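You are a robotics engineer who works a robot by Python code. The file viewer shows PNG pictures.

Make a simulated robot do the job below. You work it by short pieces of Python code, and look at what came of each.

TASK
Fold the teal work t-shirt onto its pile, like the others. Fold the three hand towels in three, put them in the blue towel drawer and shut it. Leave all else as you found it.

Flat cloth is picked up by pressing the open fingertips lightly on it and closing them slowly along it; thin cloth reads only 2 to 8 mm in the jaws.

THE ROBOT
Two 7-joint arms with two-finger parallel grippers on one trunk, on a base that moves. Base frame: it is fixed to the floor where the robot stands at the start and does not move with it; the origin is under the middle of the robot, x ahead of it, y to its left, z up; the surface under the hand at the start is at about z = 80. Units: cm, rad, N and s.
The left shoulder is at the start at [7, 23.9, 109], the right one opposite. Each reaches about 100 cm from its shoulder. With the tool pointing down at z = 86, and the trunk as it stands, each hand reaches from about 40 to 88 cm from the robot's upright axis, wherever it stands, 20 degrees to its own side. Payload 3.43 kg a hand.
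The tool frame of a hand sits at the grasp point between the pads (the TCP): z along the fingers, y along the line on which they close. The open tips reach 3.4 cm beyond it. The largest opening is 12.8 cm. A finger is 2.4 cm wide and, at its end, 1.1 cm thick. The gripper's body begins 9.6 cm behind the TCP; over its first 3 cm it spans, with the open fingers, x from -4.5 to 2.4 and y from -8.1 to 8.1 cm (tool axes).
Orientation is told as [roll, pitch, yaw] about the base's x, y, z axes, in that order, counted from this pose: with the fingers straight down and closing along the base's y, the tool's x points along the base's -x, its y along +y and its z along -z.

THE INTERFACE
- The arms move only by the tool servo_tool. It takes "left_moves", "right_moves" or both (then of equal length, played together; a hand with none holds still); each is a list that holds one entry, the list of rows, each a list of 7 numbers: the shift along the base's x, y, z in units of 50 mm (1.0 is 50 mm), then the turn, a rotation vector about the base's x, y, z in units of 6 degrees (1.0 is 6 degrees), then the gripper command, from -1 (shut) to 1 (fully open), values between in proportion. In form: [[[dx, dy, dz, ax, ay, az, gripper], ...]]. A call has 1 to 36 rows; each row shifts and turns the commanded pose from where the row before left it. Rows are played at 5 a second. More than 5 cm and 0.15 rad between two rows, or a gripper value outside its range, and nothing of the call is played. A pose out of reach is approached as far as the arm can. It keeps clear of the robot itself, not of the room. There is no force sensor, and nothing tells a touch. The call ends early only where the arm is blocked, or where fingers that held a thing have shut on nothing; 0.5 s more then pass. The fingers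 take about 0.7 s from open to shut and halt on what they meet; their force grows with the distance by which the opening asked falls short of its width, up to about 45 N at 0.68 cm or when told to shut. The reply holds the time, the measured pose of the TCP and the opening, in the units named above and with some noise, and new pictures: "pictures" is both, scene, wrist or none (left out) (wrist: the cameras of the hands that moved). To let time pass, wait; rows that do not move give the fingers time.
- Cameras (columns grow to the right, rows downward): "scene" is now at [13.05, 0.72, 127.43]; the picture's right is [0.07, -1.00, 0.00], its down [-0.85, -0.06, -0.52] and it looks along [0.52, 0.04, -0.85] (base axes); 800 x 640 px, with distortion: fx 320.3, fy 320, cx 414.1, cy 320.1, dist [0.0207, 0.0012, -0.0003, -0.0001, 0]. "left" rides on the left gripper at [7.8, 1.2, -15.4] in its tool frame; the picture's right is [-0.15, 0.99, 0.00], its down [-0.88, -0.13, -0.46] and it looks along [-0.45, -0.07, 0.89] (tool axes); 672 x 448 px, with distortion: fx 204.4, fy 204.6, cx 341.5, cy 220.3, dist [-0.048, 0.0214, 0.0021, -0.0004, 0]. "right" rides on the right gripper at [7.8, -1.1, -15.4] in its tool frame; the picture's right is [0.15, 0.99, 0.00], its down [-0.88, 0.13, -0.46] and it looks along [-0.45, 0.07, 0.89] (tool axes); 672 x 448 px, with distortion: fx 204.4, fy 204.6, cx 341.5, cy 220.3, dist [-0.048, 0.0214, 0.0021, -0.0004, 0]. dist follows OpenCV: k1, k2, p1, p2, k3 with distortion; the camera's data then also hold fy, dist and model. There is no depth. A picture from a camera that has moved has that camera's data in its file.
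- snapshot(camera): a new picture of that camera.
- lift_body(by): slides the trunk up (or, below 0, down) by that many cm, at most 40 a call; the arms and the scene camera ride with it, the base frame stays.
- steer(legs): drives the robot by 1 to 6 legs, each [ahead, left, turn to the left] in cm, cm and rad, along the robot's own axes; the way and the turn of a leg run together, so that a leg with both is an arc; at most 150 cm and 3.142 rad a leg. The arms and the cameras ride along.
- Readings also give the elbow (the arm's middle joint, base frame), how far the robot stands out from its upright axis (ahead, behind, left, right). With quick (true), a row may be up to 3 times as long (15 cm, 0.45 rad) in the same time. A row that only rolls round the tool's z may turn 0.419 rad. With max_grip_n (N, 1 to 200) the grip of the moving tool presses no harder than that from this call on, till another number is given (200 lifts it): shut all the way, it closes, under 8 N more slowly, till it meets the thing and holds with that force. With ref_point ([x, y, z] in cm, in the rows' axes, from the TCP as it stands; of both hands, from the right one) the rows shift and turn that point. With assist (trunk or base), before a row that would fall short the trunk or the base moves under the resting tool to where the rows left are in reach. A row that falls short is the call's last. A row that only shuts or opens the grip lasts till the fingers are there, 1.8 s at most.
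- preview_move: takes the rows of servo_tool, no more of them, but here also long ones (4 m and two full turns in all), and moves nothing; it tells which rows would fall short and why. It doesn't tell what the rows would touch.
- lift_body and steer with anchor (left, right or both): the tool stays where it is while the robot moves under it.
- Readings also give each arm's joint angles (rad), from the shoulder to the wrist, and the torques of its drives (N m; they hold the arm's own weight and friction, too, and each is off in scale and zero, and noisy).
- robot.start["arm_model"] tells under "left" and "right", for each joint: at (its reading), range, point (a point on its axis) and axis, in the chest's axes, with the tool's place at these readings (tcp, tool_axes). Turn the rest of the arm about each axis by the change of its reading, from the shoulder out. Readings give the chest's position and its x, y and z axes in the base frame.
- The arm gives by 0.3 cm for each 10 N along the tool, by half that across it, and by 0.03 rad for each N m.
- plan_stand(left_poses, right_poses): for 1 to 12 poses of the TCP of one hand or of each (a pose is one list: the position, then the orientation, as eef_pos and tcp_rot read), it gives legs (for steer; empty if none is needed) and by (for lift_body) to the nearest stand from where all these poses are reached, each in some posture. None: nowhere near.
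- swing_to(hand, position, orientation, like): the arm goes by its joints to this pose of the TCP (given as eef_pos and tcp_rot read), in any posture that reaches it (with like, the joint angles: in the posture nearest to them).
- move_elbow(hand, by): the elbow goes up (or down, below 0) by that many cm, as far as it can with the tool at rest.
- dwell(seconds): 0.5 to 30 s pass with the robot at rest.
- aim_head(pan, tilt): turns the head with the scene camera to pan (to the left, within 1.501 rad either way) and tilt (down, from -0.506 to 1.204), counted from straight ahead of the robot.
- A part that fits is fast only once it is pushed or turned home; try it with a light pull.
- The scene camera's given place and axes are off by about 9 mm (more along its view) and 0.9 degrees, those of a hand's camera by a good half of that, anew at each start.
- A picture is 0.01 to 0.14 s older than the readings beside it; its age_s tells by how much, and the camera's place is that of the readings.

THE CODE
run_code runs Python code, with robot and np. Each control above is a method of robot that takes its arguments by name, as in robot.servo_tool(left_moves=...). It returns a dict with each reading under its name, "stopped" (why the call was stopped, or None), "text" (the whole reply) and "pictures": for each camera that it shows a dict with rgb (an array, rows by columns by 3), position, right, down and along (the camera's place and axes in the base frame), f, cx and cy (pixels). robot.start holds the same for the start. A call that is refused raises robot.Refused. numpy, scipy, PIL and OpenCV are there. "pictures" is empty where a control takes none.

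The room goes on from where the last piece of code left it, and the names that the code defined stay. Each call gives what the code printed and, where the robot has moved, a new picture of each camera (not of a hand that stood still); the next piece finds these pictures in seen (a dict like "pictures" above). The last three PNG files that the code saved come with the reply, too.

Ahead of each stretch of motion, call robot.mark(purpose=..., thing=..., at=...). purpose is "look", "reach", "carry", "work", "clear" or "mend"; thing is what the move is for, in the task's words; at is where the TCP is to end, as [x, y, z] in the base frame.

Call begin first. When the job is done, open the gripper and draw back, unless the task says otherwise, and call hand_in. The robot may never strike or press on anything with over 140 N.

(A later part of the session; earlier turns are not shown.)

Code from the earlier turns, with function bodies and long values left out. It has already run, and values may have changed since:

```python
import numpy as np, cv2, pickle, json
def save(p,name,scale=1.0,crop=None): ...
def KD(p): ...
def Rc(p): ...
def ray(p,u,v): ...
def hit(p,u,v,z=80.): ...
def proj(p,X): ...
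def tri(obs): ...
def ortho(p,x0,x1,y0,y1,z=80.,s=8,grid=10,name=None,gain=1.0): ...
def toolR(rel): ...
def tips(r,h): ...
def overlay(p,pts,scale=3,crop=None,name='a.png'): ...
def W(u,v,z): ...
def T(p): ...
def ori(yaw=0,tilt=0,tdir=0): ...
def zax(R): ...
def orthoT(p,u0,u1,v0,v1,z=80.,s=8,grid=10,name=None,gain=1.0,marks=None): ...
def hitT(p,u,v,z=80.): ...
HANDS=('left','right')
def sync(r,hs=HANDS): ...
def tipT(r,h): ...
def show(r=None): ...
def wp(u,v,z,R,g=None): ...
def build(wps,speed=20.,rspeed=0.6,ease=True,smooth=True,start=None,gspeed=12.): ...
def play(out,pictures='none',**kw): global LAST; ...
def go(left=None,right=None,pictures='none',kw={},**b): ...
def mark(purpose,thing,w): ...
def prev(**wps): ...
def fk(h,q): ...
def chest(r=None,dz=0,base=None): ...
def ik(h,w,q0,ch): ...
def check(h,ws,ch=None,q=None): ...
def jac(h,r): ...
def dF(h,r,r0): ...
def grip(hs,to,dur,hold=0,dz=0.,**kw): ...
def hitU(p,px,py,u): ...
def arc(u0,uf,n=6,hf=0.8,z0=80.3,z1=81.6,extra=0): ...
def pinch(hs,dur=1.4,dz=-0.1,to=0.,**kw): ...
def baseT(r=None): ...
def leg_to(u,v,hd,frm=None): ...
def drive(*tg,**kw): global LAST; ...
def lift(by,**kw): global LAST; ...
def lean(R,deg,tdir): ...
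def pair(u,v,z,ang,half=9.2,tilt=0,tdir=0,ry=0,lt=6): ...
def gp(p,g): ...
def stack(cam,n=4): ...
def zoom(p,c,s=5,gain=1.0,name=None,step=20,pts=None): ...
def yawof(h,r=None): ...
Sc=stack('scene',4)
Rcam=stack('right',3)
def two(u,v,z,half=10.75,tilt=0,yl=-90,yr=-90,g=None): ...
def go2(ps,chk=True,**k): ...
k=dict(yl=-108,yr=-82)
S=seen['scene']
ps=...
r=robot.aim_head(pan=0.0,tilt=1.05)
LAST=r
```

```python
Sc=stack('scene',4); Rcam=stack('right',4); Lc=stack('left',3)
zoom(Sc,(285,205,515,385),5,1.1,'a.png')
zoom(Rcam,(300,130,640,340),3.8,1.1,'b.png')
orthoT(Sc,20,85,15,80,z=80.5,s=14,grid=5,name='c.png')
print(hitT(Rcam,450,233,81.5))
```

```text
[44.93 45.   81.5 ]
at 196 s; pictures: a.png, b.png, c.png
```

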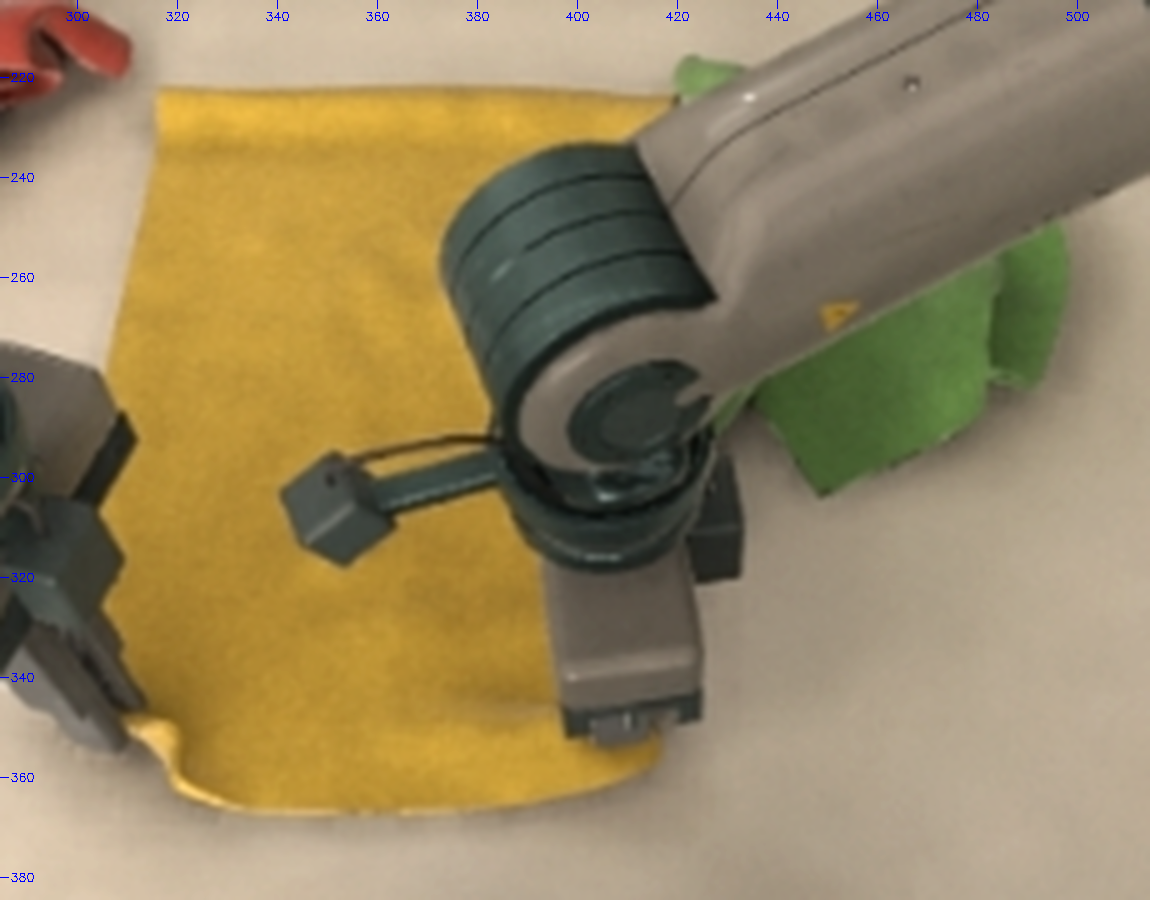

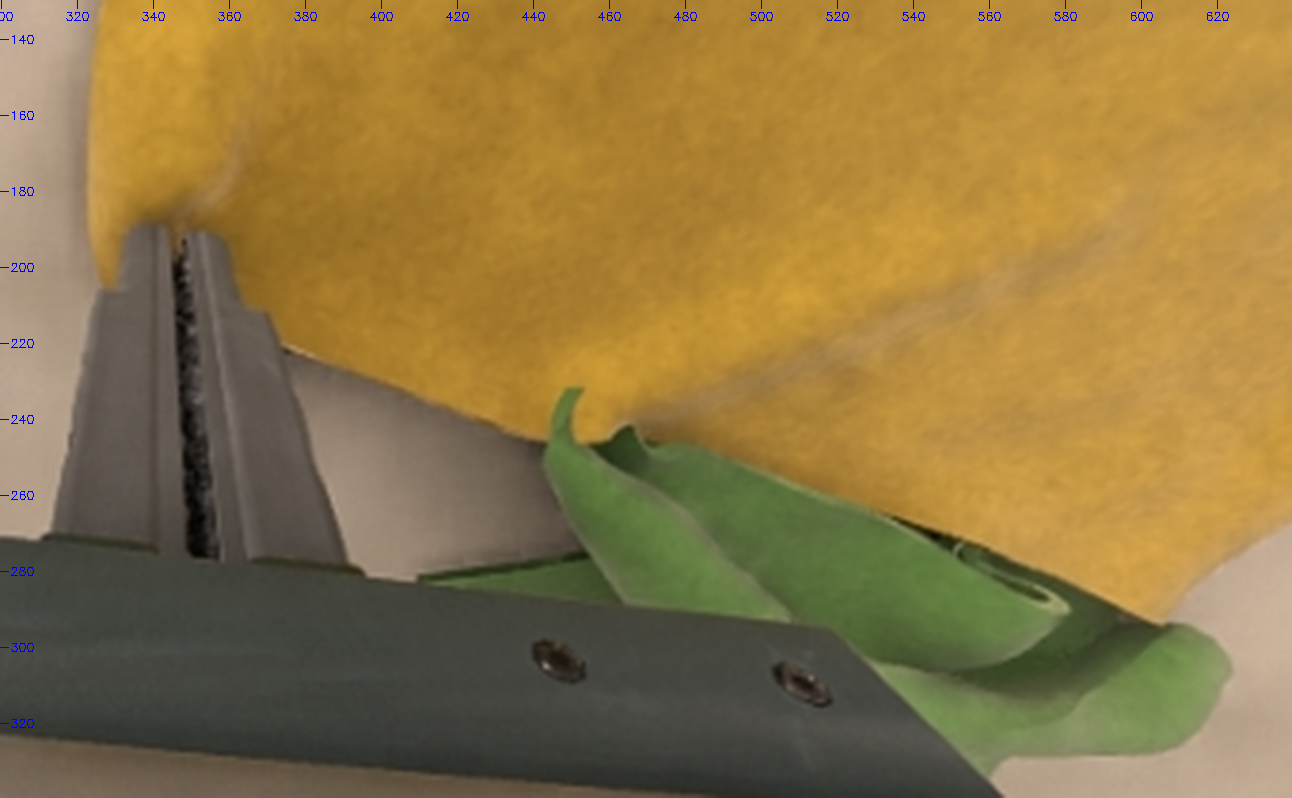

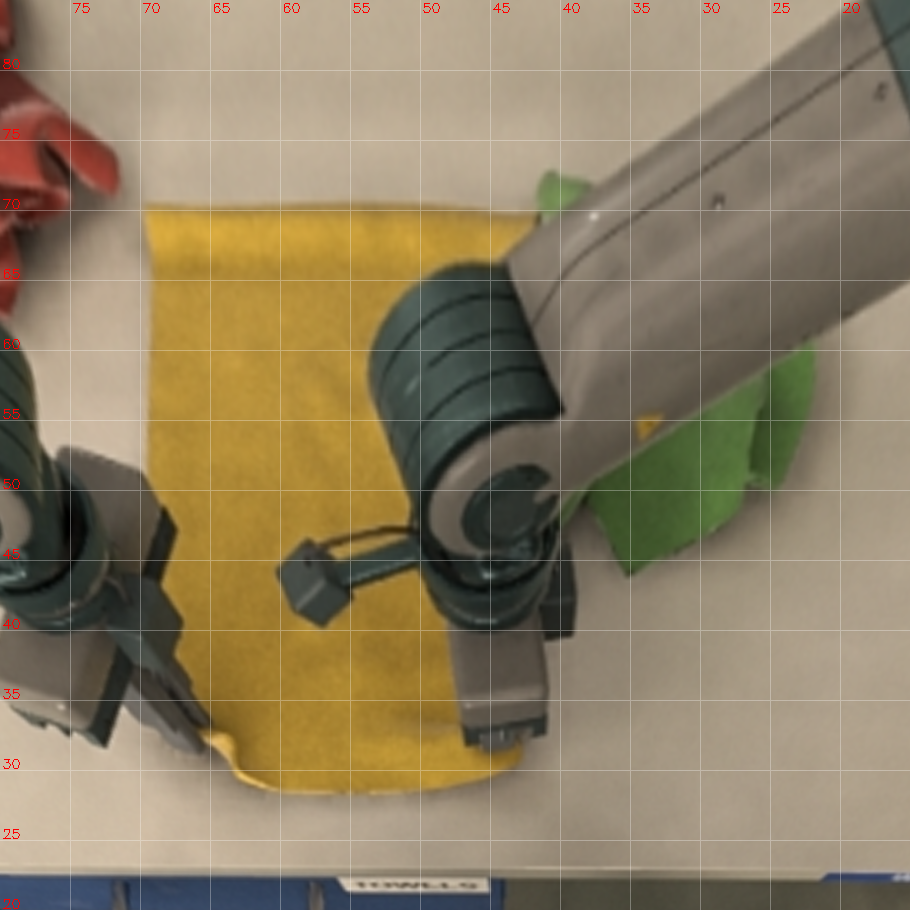

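```python
mark('clear','yellow hand towel',wp(32,66,87,ori(-105)))
r=go2([two(32.3,55.5,81.4,g=2.8,**k),two(31.3,55.5,82.3,g=3.6,**k),two(31.3,55.5,86,g=4,**k)],chk=False,speed=7,gspeed=6)
mark('mend','green hand towel',wp(48,39,81,ori(-120)))
r=go(left=[wp(37,64,89,ori(-95,5,-90),3),wp(45.5,58,87,ori(-90,12,-90),2.5)],right=[wp(37,40,89,ori(-95),6),wp(46,35,90,ori(-110),6.5)],speed=18,pictures='wrist'); show()
Sc=stack('scene',4); Rcam=stack('right',4); Lc=stack('left',4)
orthoT(Rcam,35,80,22,55,z=81,s=24,grid=2,name='a.png')
orthoT(Lc,24,80,30,75,z=80.5,s=18,grid=5,name='b.png',gain=1.4)
zoom(Sc,(285,205,515,385),5,1.1,'c.png')
```

```text
t 206.2 stopped None base [-4.2, 43.86, -0.106] chest z 124.99
  left tip [45.42 58.25 86.95] err [-0.06  0.26 -0.05] gap 2.66 q [1.433, 0.756, -1.709, 1.976, 1.447, -1.199, -0.337] elb [ 31.37  94.17 120.  ]
  right tip [45.88 35.36 90.04] err [-0.07  0.38  0.04] gap 6.38 q [1.607, 0.449, -1.834, 1.888, -1.618, 1.326, 0.215] elb [ 37.85   3.44 125.6 ]
at 206 s; pictures: scene, right, left, a.png, b.png, c.png
```

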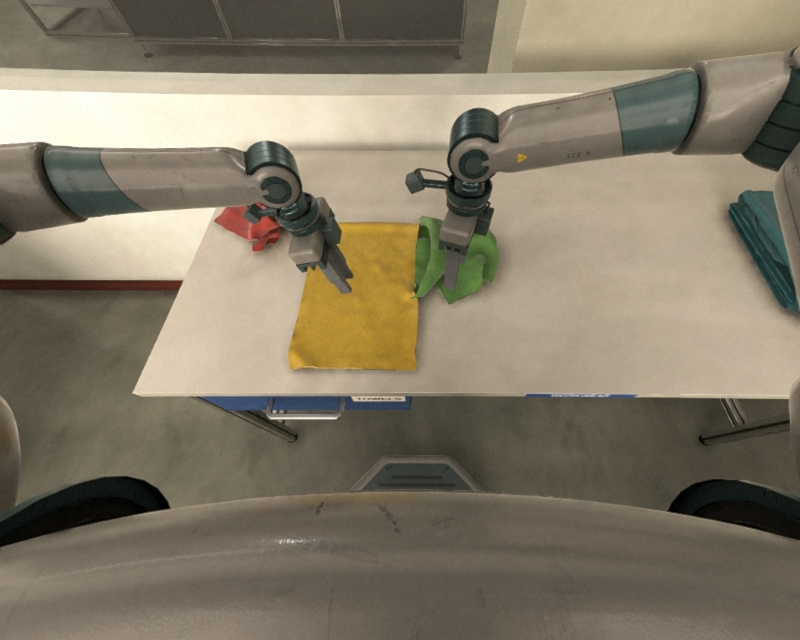

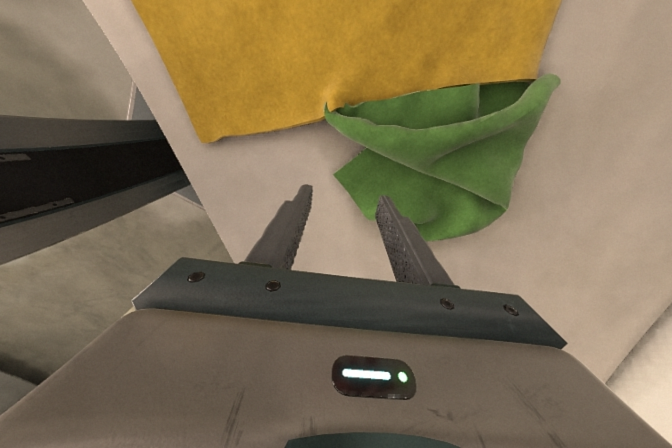

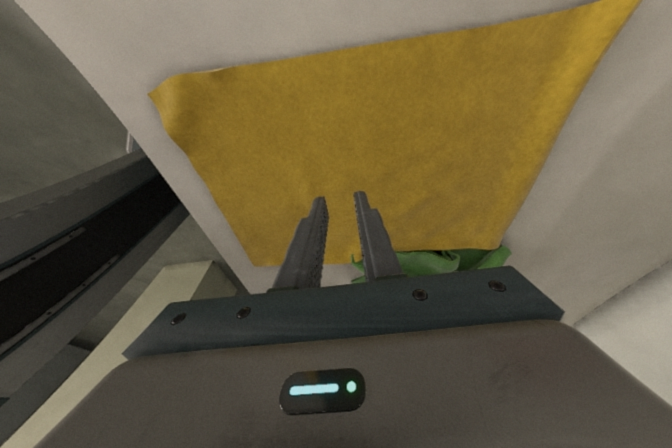

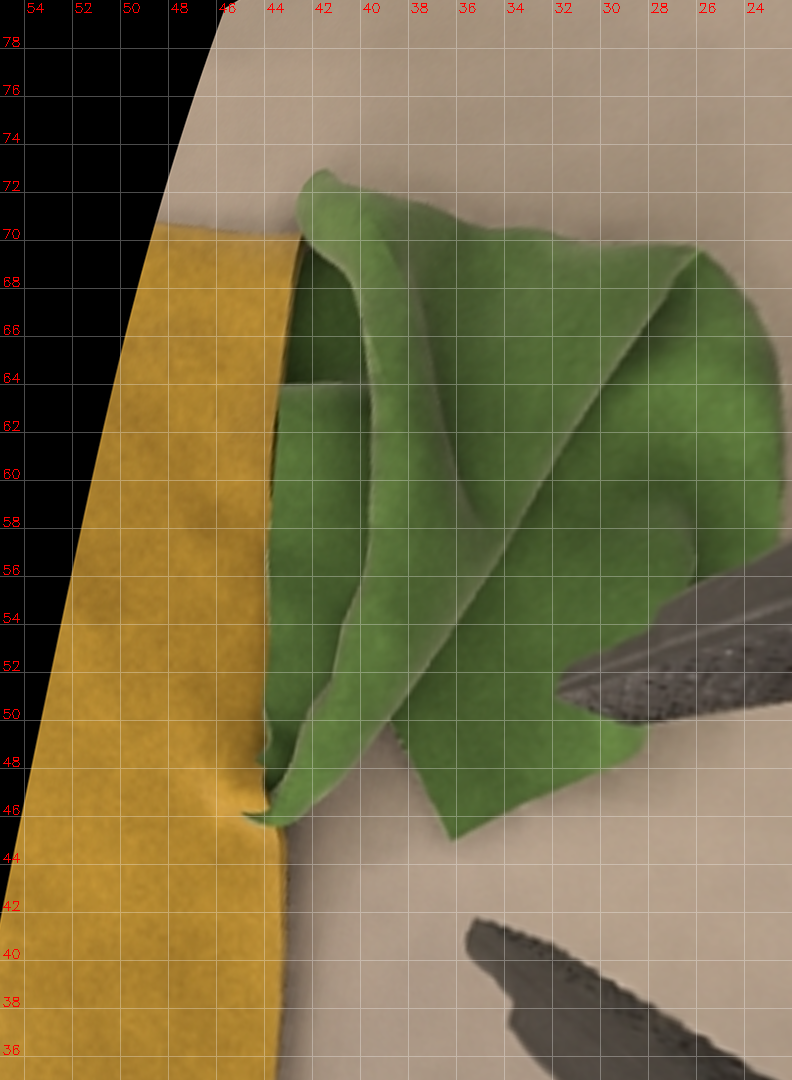

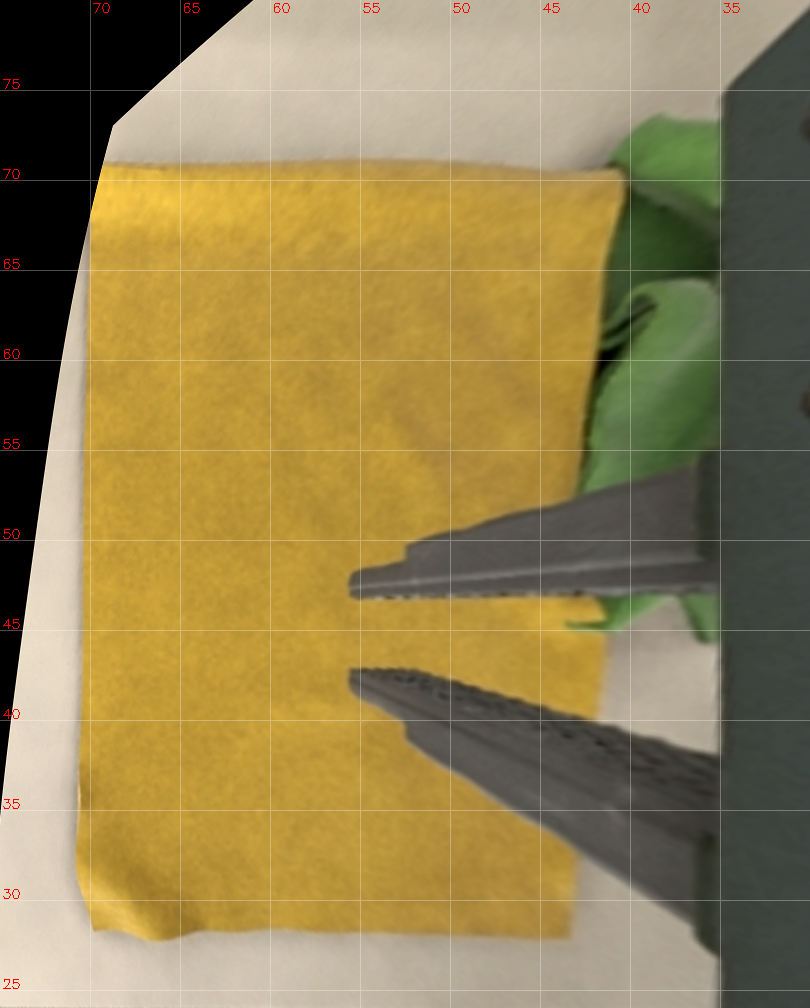

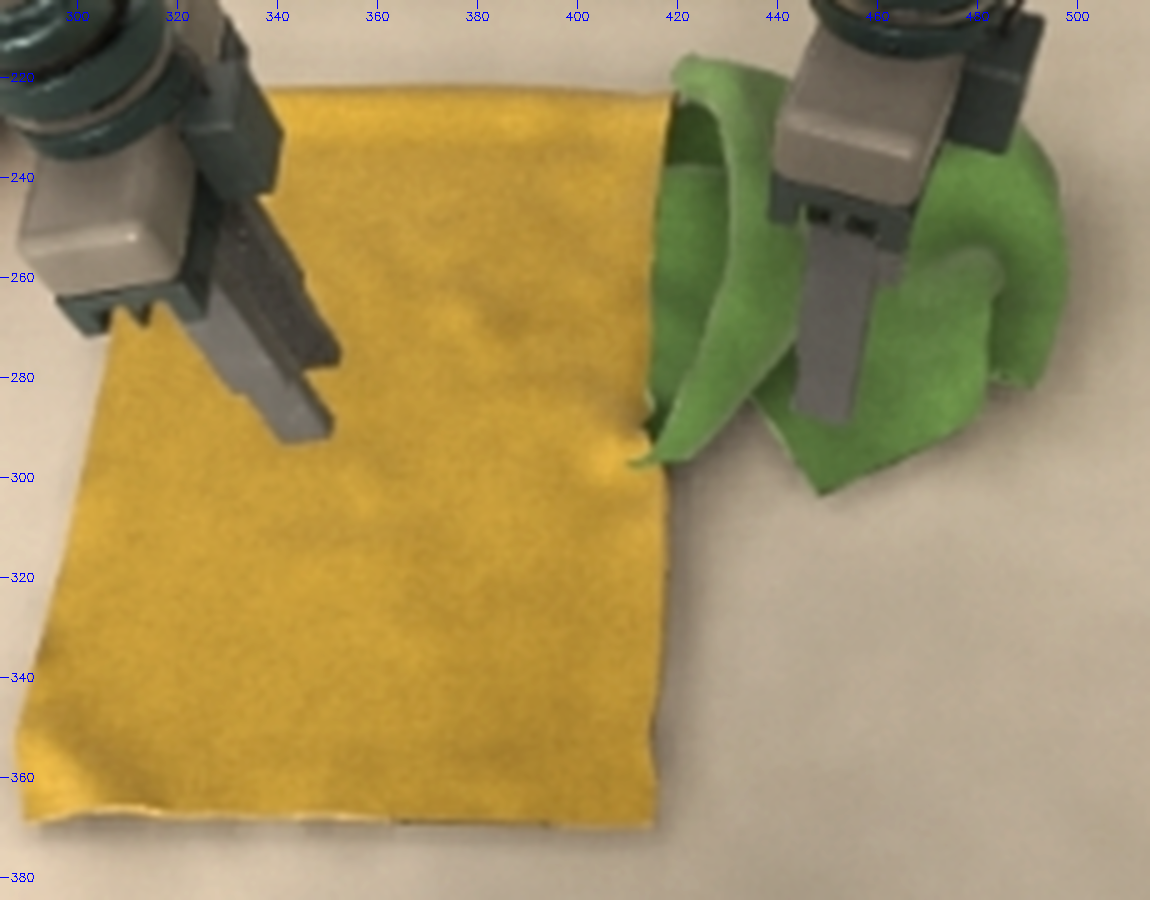

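```python
F0=LAST
PL=ori(-90,12,-90); B=ori(-110)
mark('mend','green hand towel',wp(48.6,34.8,80,B))
r=go(left=[wp(45.8,52.5,82.5,PL,2.6),wp(45.8,52.3,80.15,PL,2.6)],right=[wp(48.7,34.5,83,B,5.5),wp(48.7,34.5,80.05,B,5.5)],speed=[10,4],pictures='wrist'); show(); print([dF(h,r,F0) for h in HANDS])
im=zoom(r['pictures']['right'],(280,120,420,240),5,1.2)
r=pinch(['right'],dur=1.0,dz=-0.1,pictures='wrist'); show()
save(np.hstack([im,zoom(r['pictures']['right'],(280,120,420,240),5,1.2)]),'a.png')
if r['right_finger_gap']>0.3:
    mark('mend','green hand towel',wp(46,8,85,ori(-130)))
    r=go(right=[wp(48.3,34.3,83,B),wp(46,26,86.5,ori(-120)),wp(45,9,85,ori(-140))],speed=[5,10,13]); show(); print([dF(h,r,F0) for h in HANDS])
```

```text
t 208.5 stopped None base [-4.2, 43.86, -0.106] chest z 125.07
  left tip [45.71 52.54 80.52] err [-0.07  0.25  0.37] gap 2.44 q [1.339, 0.604, -1.752, 1.869, 1.339, -1.127, -0.264] elb [ 34.25  88.84 116.  ]
  right tip [48.53 34.83 80.36] err [-0.14  0.36  0.31] gap 5.48 q [1.464, 0.41, -1.904, 1.717, -1.738, 1.218, 0.131] elb [ 38.09   4.98 119.7 ]
[array([-0.93,  1.49,  9.58]), array([ 2.02, -0.5 ,  5.26])]
t 215.9 stopped None base [-4.2, 43.86, -0.106] chest z 125.05
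  left tip [45.7  52.53 80.53] err [-0.08  0.24  0.38] gap 2.44 q [1.339, 0.604, -1.752, 1.868, 1.34, -1.129, -0.265] elb [ 34.25  88.84 116.  ]
  right tip [48.56 34.84 80.34] err [-0.09  0.36  0.39] gap 0.48 q [1.463, 0.41, -1.902, 1.712, -1.731, 1.218, 0.12] elb [ 37.99   4.96 119.7 ]
t 220.7 stopped None base [-4.2, 43.86, -0.106] chest z 125.1
  left tip [45.71 52.52 80.52] err [-0.07  0.22  0.37] gap 2.46 q [1.339, 0.604, -1.754, 1.868, 1.34, -1.129, -0.265] elb [ 34.25  88.84 116.  ]
  right tip [44.84  9.28 85.04] err [-0.12  0.29  0.04] gap 0.42 q [1.555, 0.99, -1.916, 1.932, -1.712, 1.241, 0.265] elb [ 23.81 -14.85 123.6 ]
[array([-1.55,  1.75,  8.2 ]), array([ 1.89, -0.36,  8.53])]
at 221 s; pictures: scene, right, left, a.png
```

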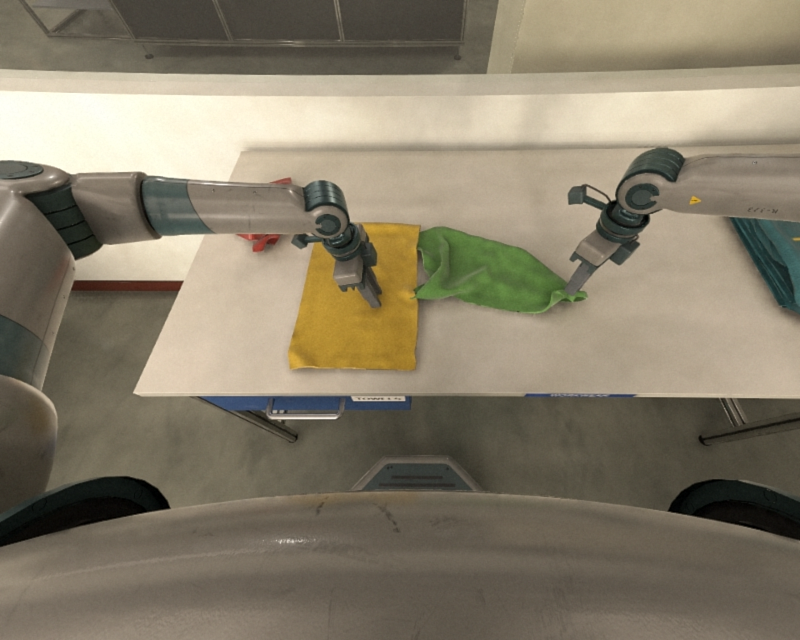

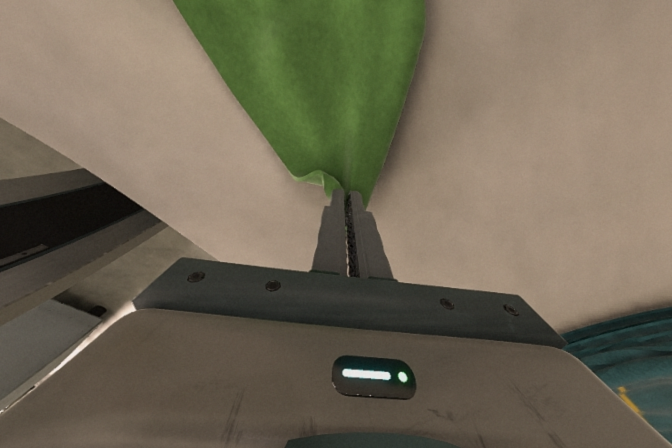

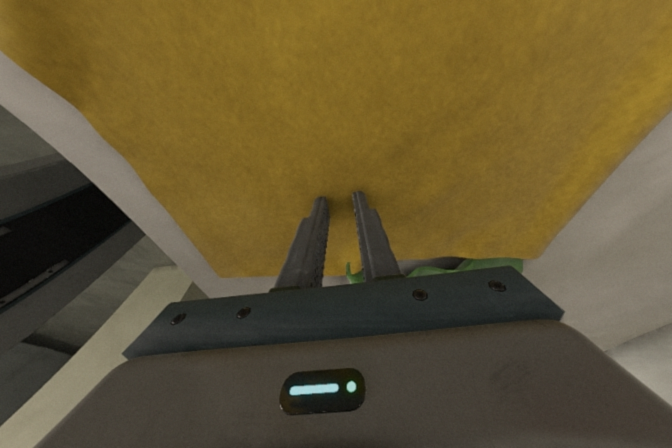

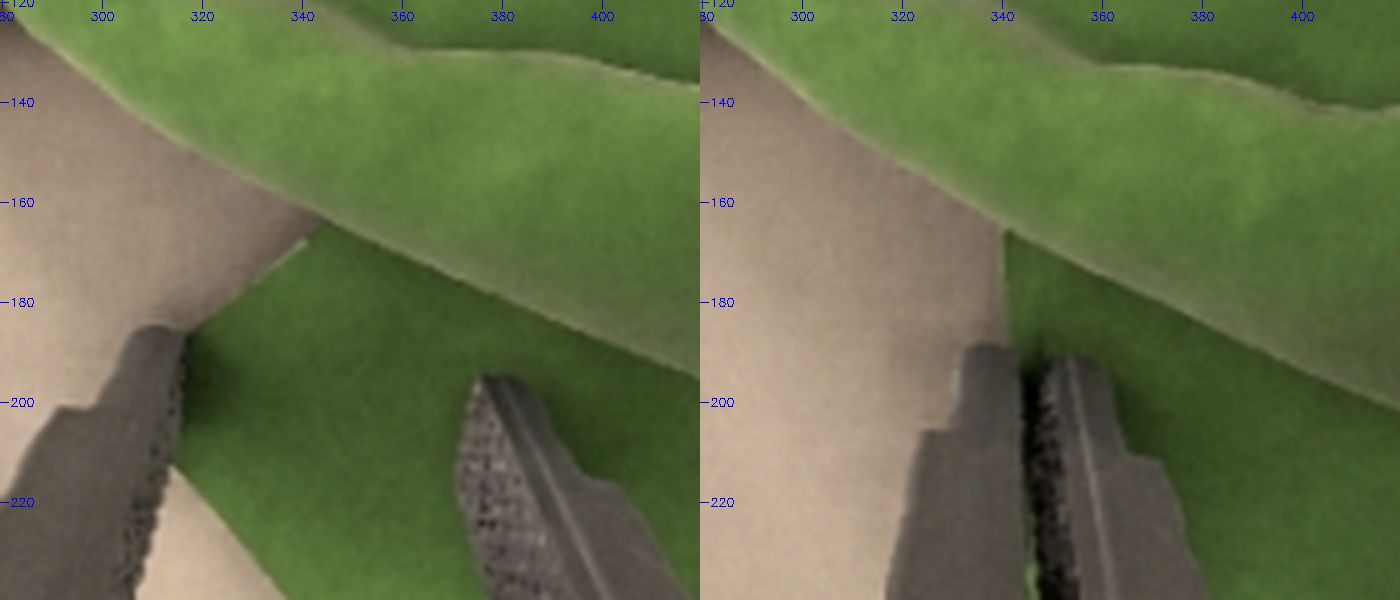

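```python
F1=LAST
def wF(h,r,r0):
    J=jac(h,r)[:,3:6]; dt=(np.array(r[h+'_joint torques'])-np.array(r0[h+'_joint torques']))[3:6]
    return T(np.linalg.lstsq(np.vstack([J.T*np.array([[.4],[1],[1]]),0.02*np.eye(3)]),np.r_[-dt*[.4,1,1],0,0,0],rcond=None)[0])
for v in (4,1,-1.5):
    r=go(right=[wp(45,v,85,ori(-140))],speed=6,pictures='scene'); f=wF('right',r,F1); print(v,f,r['right_finger_gap'],tipT(r,'left'))
    if np.hypot(f[0],f[1])>2.5: break
zoom(r['pictures']['scene'],(370,205,640,335),4.5,1.1,'a.png')
```

```text
4 [ 0.44  1.6  -2.23] 0.44 [45.72 52.51 80.52]
1 [1.66 6.36 2.02] 0.44 [45.77 52.35 80.55]
at 224 s; pictures: scene, right, a.png
```

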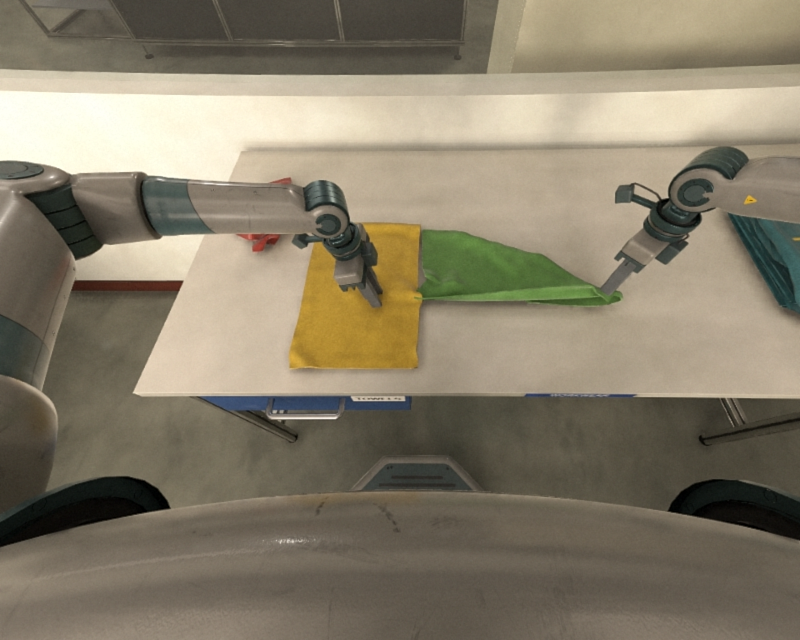

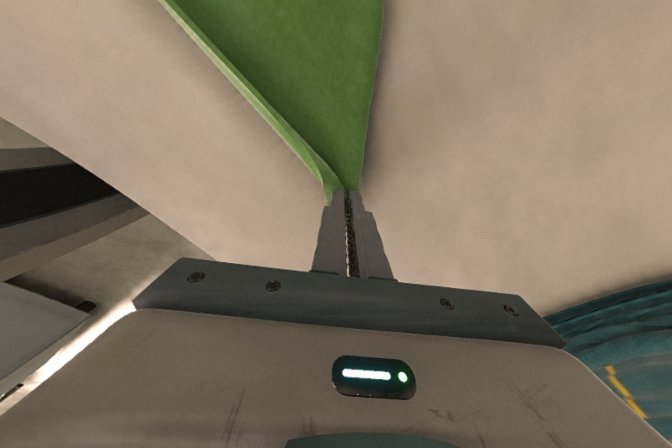

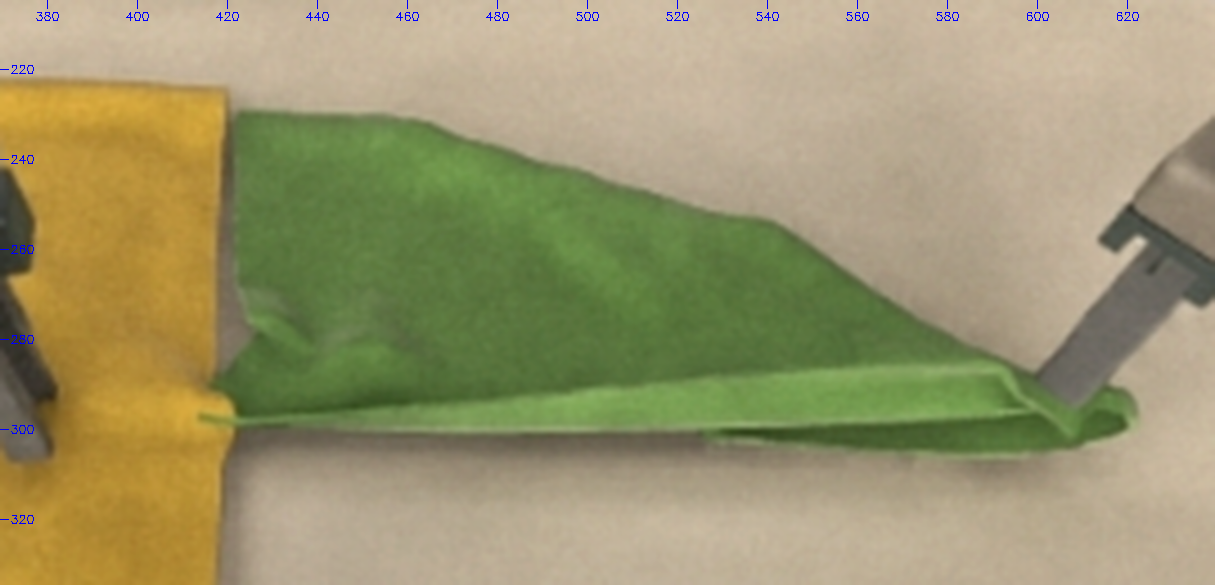

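```python
Sc=stack('scene',8); Lc=stack('left',8)
zoom(Sc,(395,275,445,315),22,1.1,'a.png',step=10)
zoom(Lc,(320,235,420,290),12,1.5,'b.png',step=10)
```

```text
at 224 s; pictures: a.png, b.png
```

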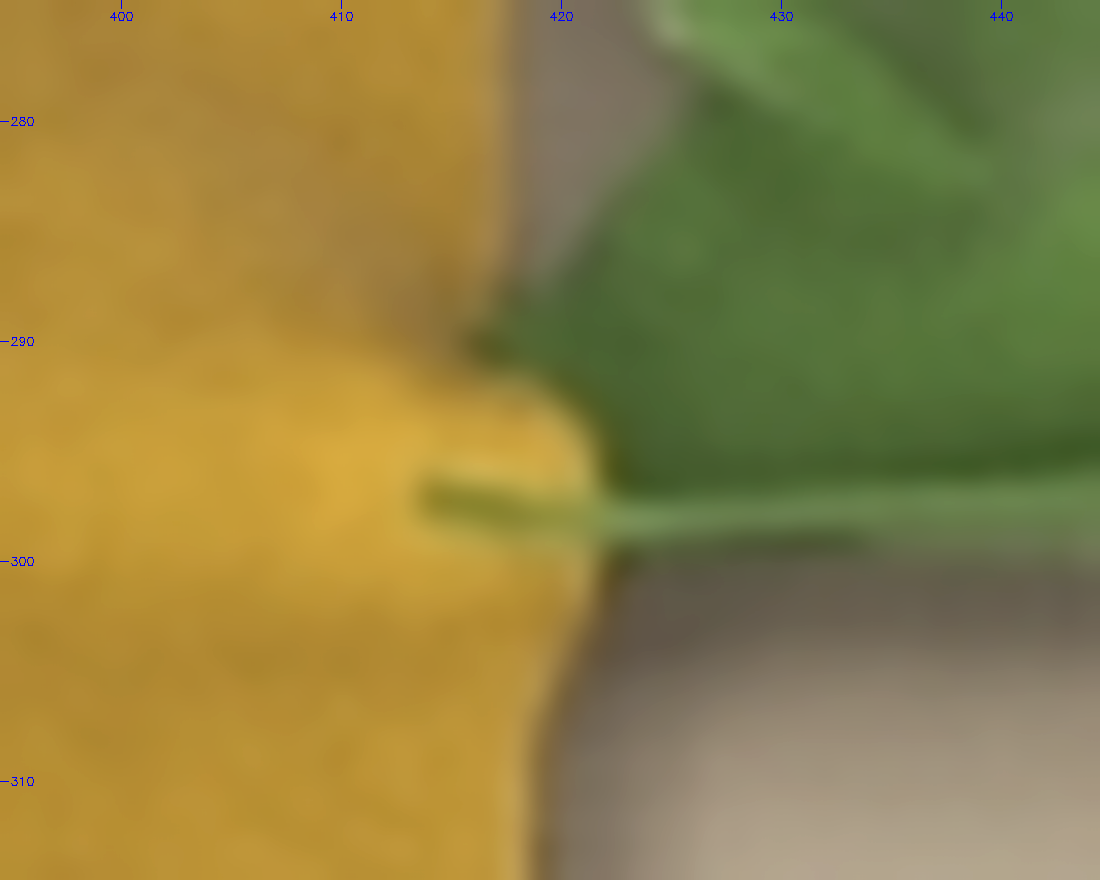

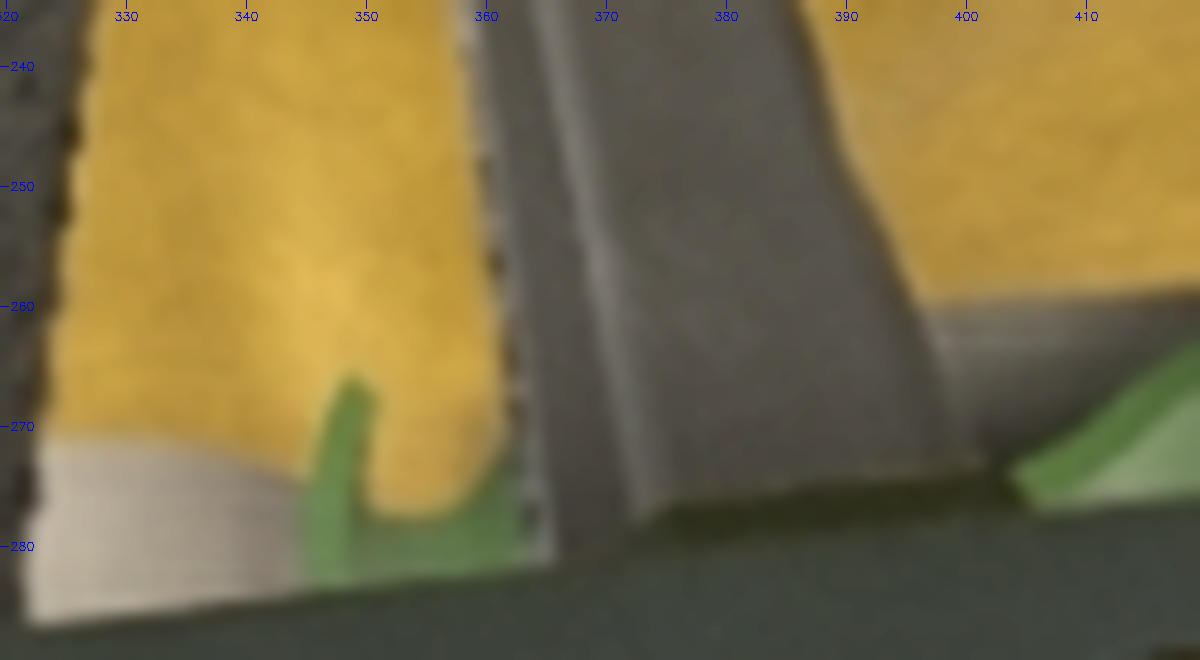

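```python
r=go(left=[wp(45.8,52.3,79.55,PL)],speed=3); print(dF('left',r,F0))
for v in (-0.5,-2,-3.5,-5):
    r=go(right=[wp(45,v,85,ori(-140))],speed=5,pictures='scene'); f=wF('right',r,F1); print(v,f,r['right_finger_gap'],tipT(r,'left'),dF('left',r,F0))
    if np.hypot(f[0],f[1])>18 or np.hypot(f[0],f[1])<2: break
zoom(r['pictures']['scene'],(340,205,660,335),4,1.1,'a.png')
```

```text
[-2.91  0.16 17.74]
-0.5 [ 3.26 12.52  4.05] 0.44 [45.84 52.17 80.5 ] [-0.17 -4.72 17.11]
-2 [ 5.07 19.3   4.02] 0.44 [45.86 51.91 80.52] [  0.36 -10.97  16.95]
at 227 s; pictures: scene, right, left, a.png
```

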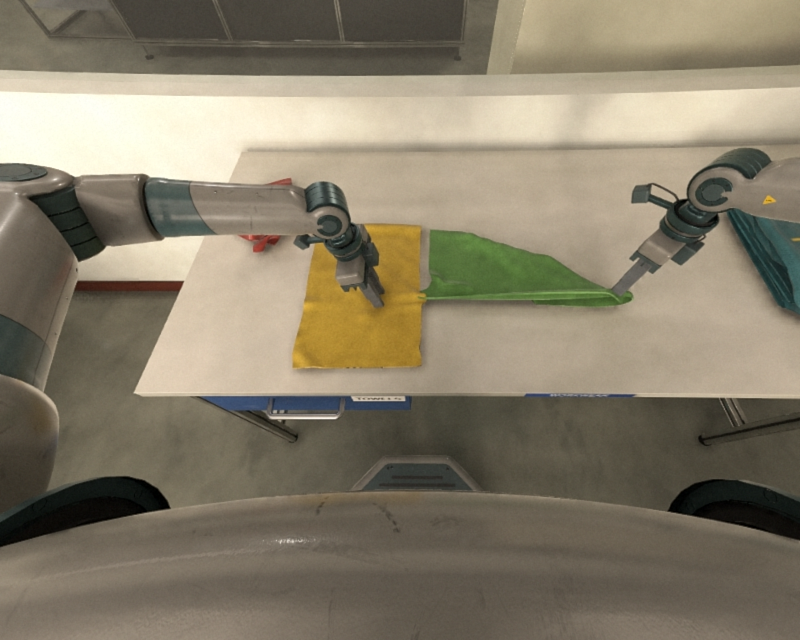

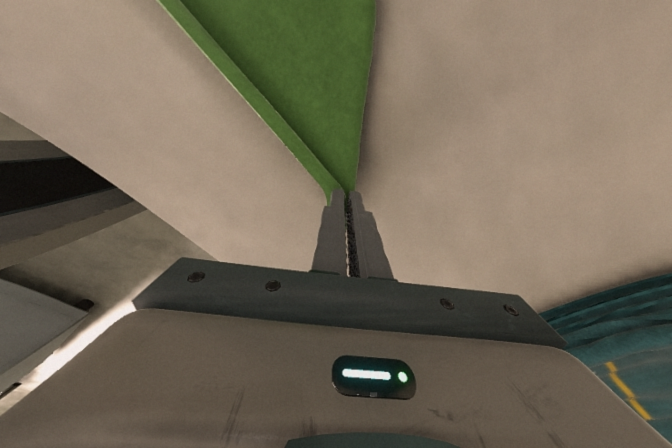

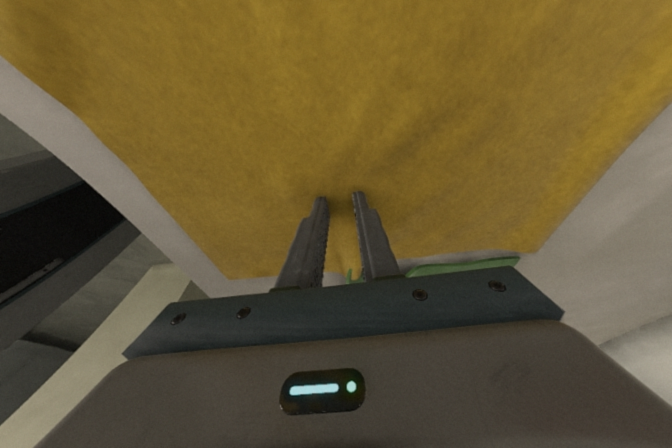

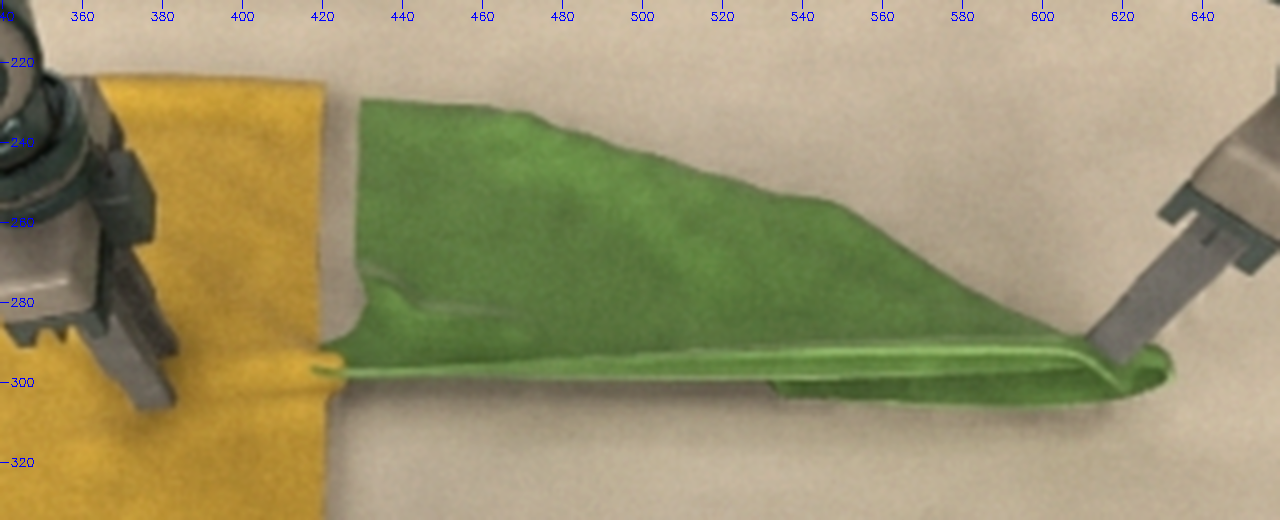

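```python
r=go(left=[wp(45.8,52.3,78.75,PL)],speed=3); print(dF('left',r,F0))
for v in (-3.5,-5,-6.3,-7.5,-8.5):
    r=go(right=[wp(45,v,85,ori(-140))],speed=5,pictures='scene'); f=wF('right',r,F1); print(v,f,r['right_finger_gap'],tipT(r,'right'),tipT(r,'left'),dF('left',r,F0))
    if np.hypot(f[0],f[1])>38 or np.hypot(f[0],f[1])<4: break
zoom(r['pictures']['scene'],(340,205,680,335),3.8,1.1,'a.png')
```

```text
[-1.93 -6.85 32.84]
-3.5 [ 7.57 27.99  3.25] 0.33 [44.85 -2.29 85.09] [45.9  51.64 80.5 ] [ -0.26 -14.39  31.33]
-5 [ 9.89 35.85  2.51] 0.33 [44.84 -3.45 85.06] [45.94 51.31 80.51] [  1.2  -22.4   29.53]
-6.3 [10.73 43.53 -1.21] 0.33 [44.87 -4.45 85.05] [45.93 50.97 80.53] [  1.17 -28.6   29.06]
at 231 s; pictures: scene, right, left, a.png
```

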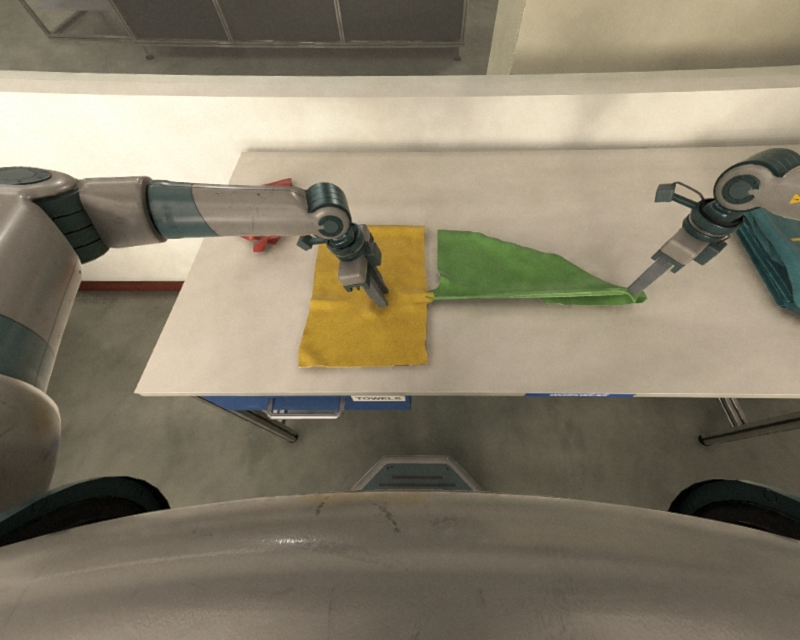

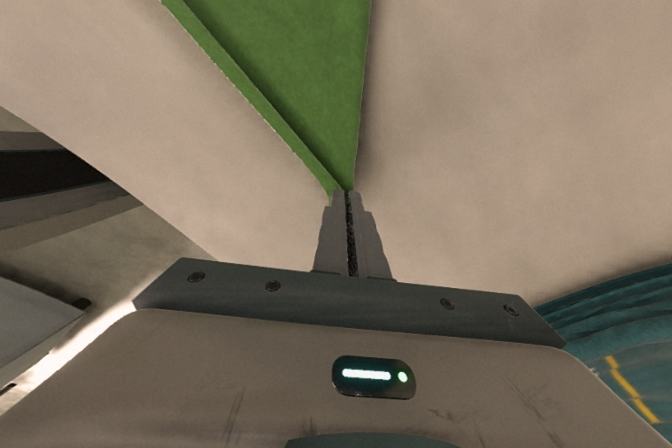

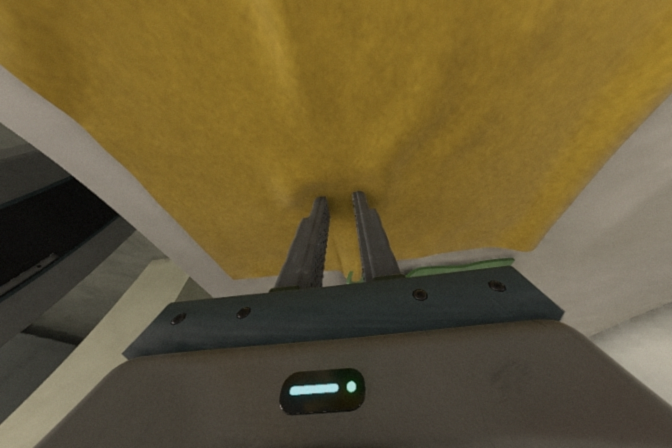

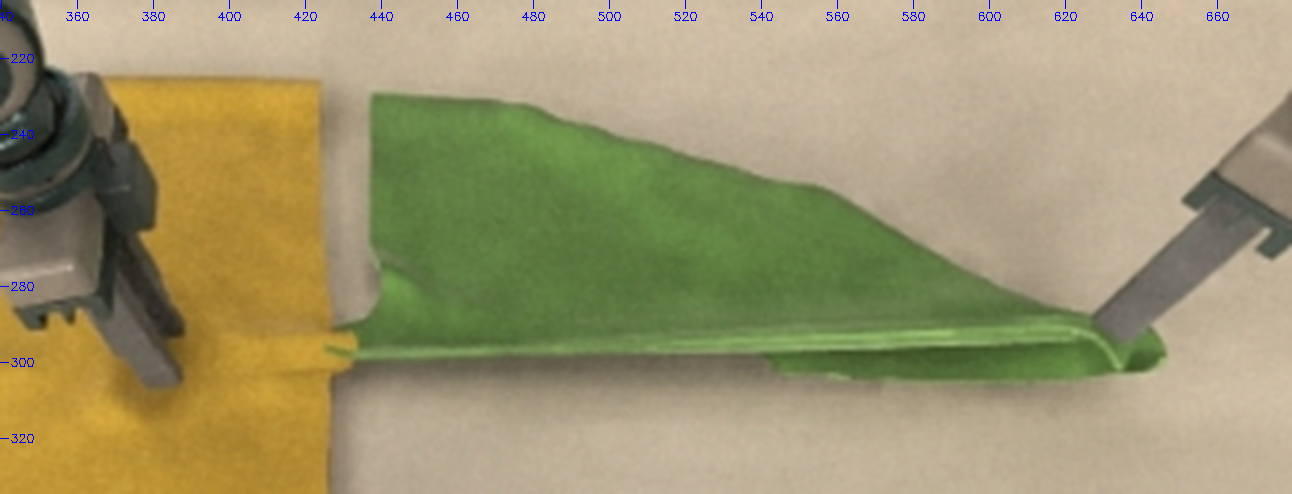

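```python
r=go(right=[wp(45,6,85,ori(-140))],speed=10)
r=go(left=[wp(45.8,52.3,80.1,PL)],speed=4)
mark('work','green hand towel',wp(33,5,81.5,ori(-130)))
r=go(right=[wp(49,10,97,ori(-135)),wp(56,18,108,ori(-130))],speed=15,pictures='scene'); show()
zoom(r['pictures']['scene'],(340,105,680,335),3.6,1.1,'a.png')
```

```text
t 238.4 stopped None base [-4.2, 43.86, -0.106] chest z 125.0
  left tip [45.89 52.3  80.53] err [0.08 0.   0.42] gap 2.46 q [1.342, 0.602, -1.758, 1.868, 1.339, -1.121, -0.264] elb [ 34.26  88.74 116.  ]
  right tip [ 55.82  18.35 107.97] err [-0.15  0.37 -0.03] gap 0.33 q [1.861, 0.691, -1.751, 1.602, -1.353, 1.573, 0.014] elb [ 31.57  -5.58 134.5 ]
at 239 s; pictures: scene, right, left, a.png
```

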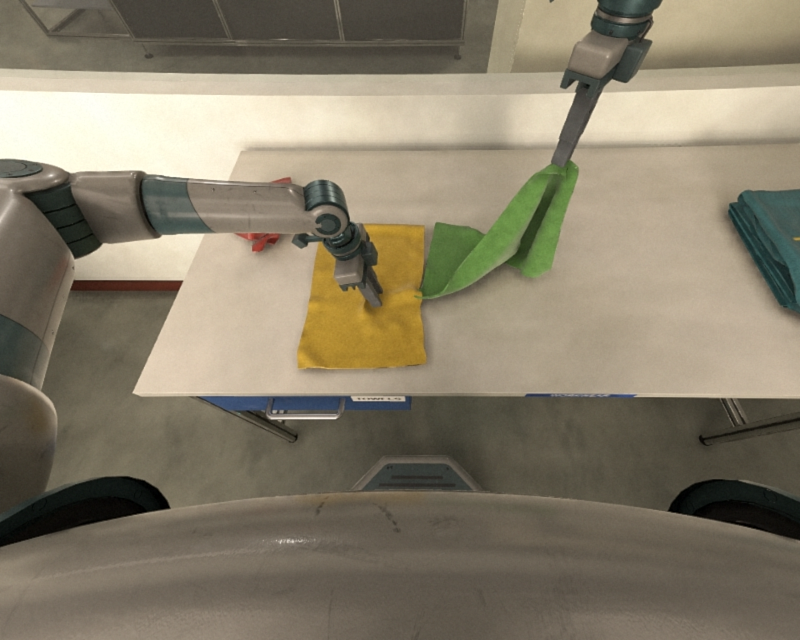

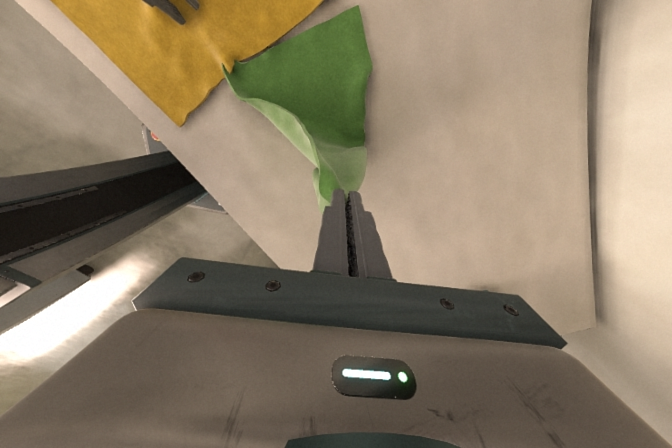

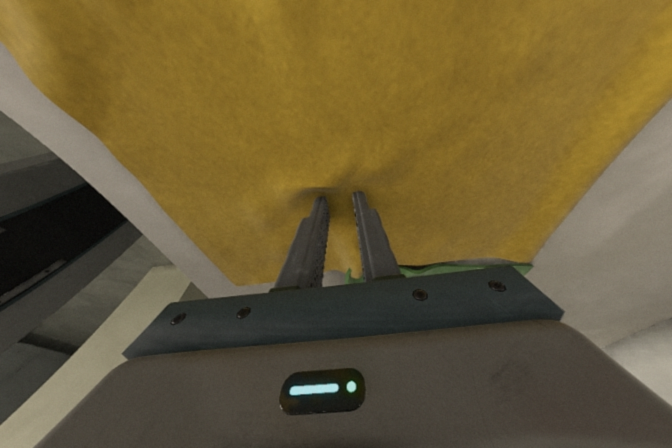

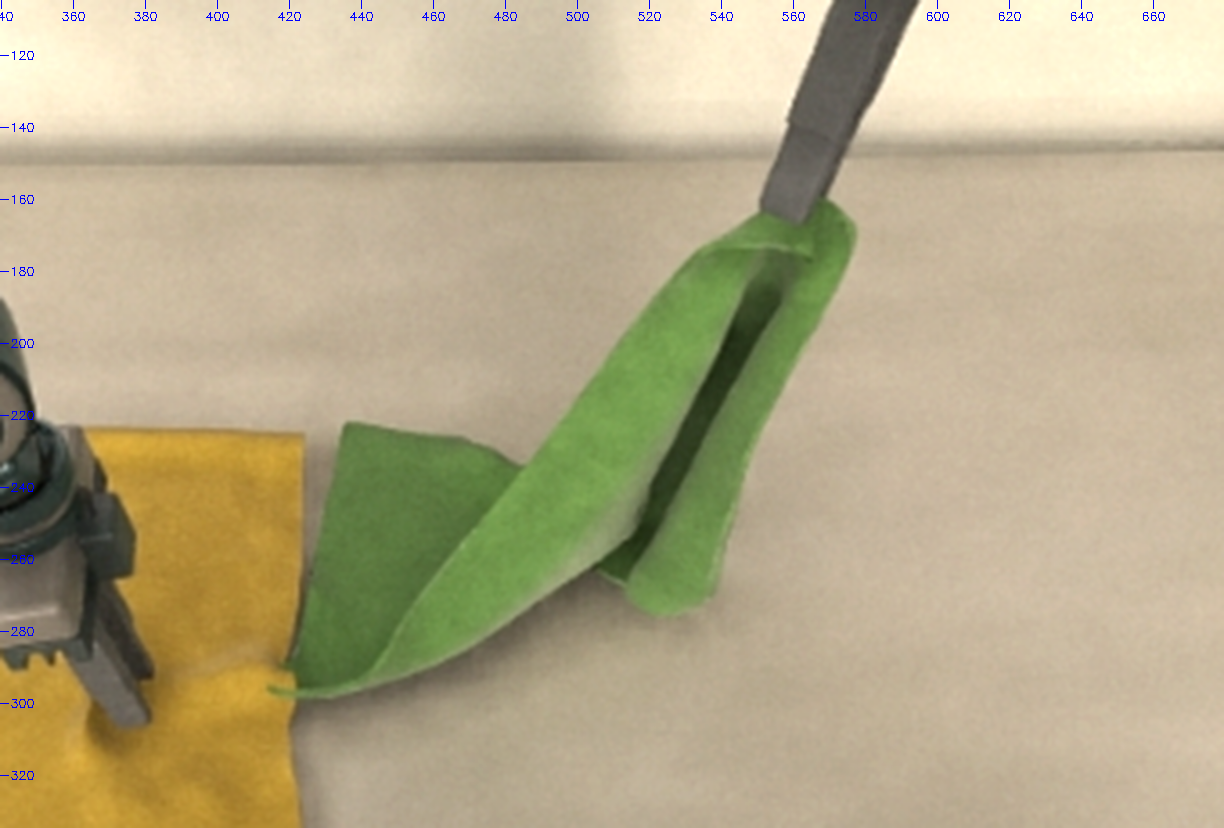

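```python
r=go(right=[wp(56,17,109,ori(-75)),wp(48,12,100,ori(-62)),wp(39,7.5,89,ori(-62)),wp(32.5,6,82,ori(-65))],speed=13,rspeed=0.7,pictures='scene'); show()
orthoT(r['pictures']['scene'],20,85,-20,75,z=80.5,s=12,grid=5,name='a.png',gain=1.1)
```

```text
t 245.6 stopped None base [-4.2, 43.86, -0.106] chest z 125.15
  left tip [45.9  52.3  80.53] err [0.08 0.   0.42] gap 2.46 q [1.34, 0.602, -1.758, 1.862, 1.339, -1.119, -0.267] elb [ 34.26  88.74 116.1 ]
  right tip [32.33  6.35 82.06] err [-0.15  0.38  0.06] gap 0.33 q [1.431, 1.223, -1.929, 2.253, -1.943, 1.23, -0.908] elb [ 14.9  -19.93 121.6 ]
at 246 s; pictures: scene, right, a.png
```

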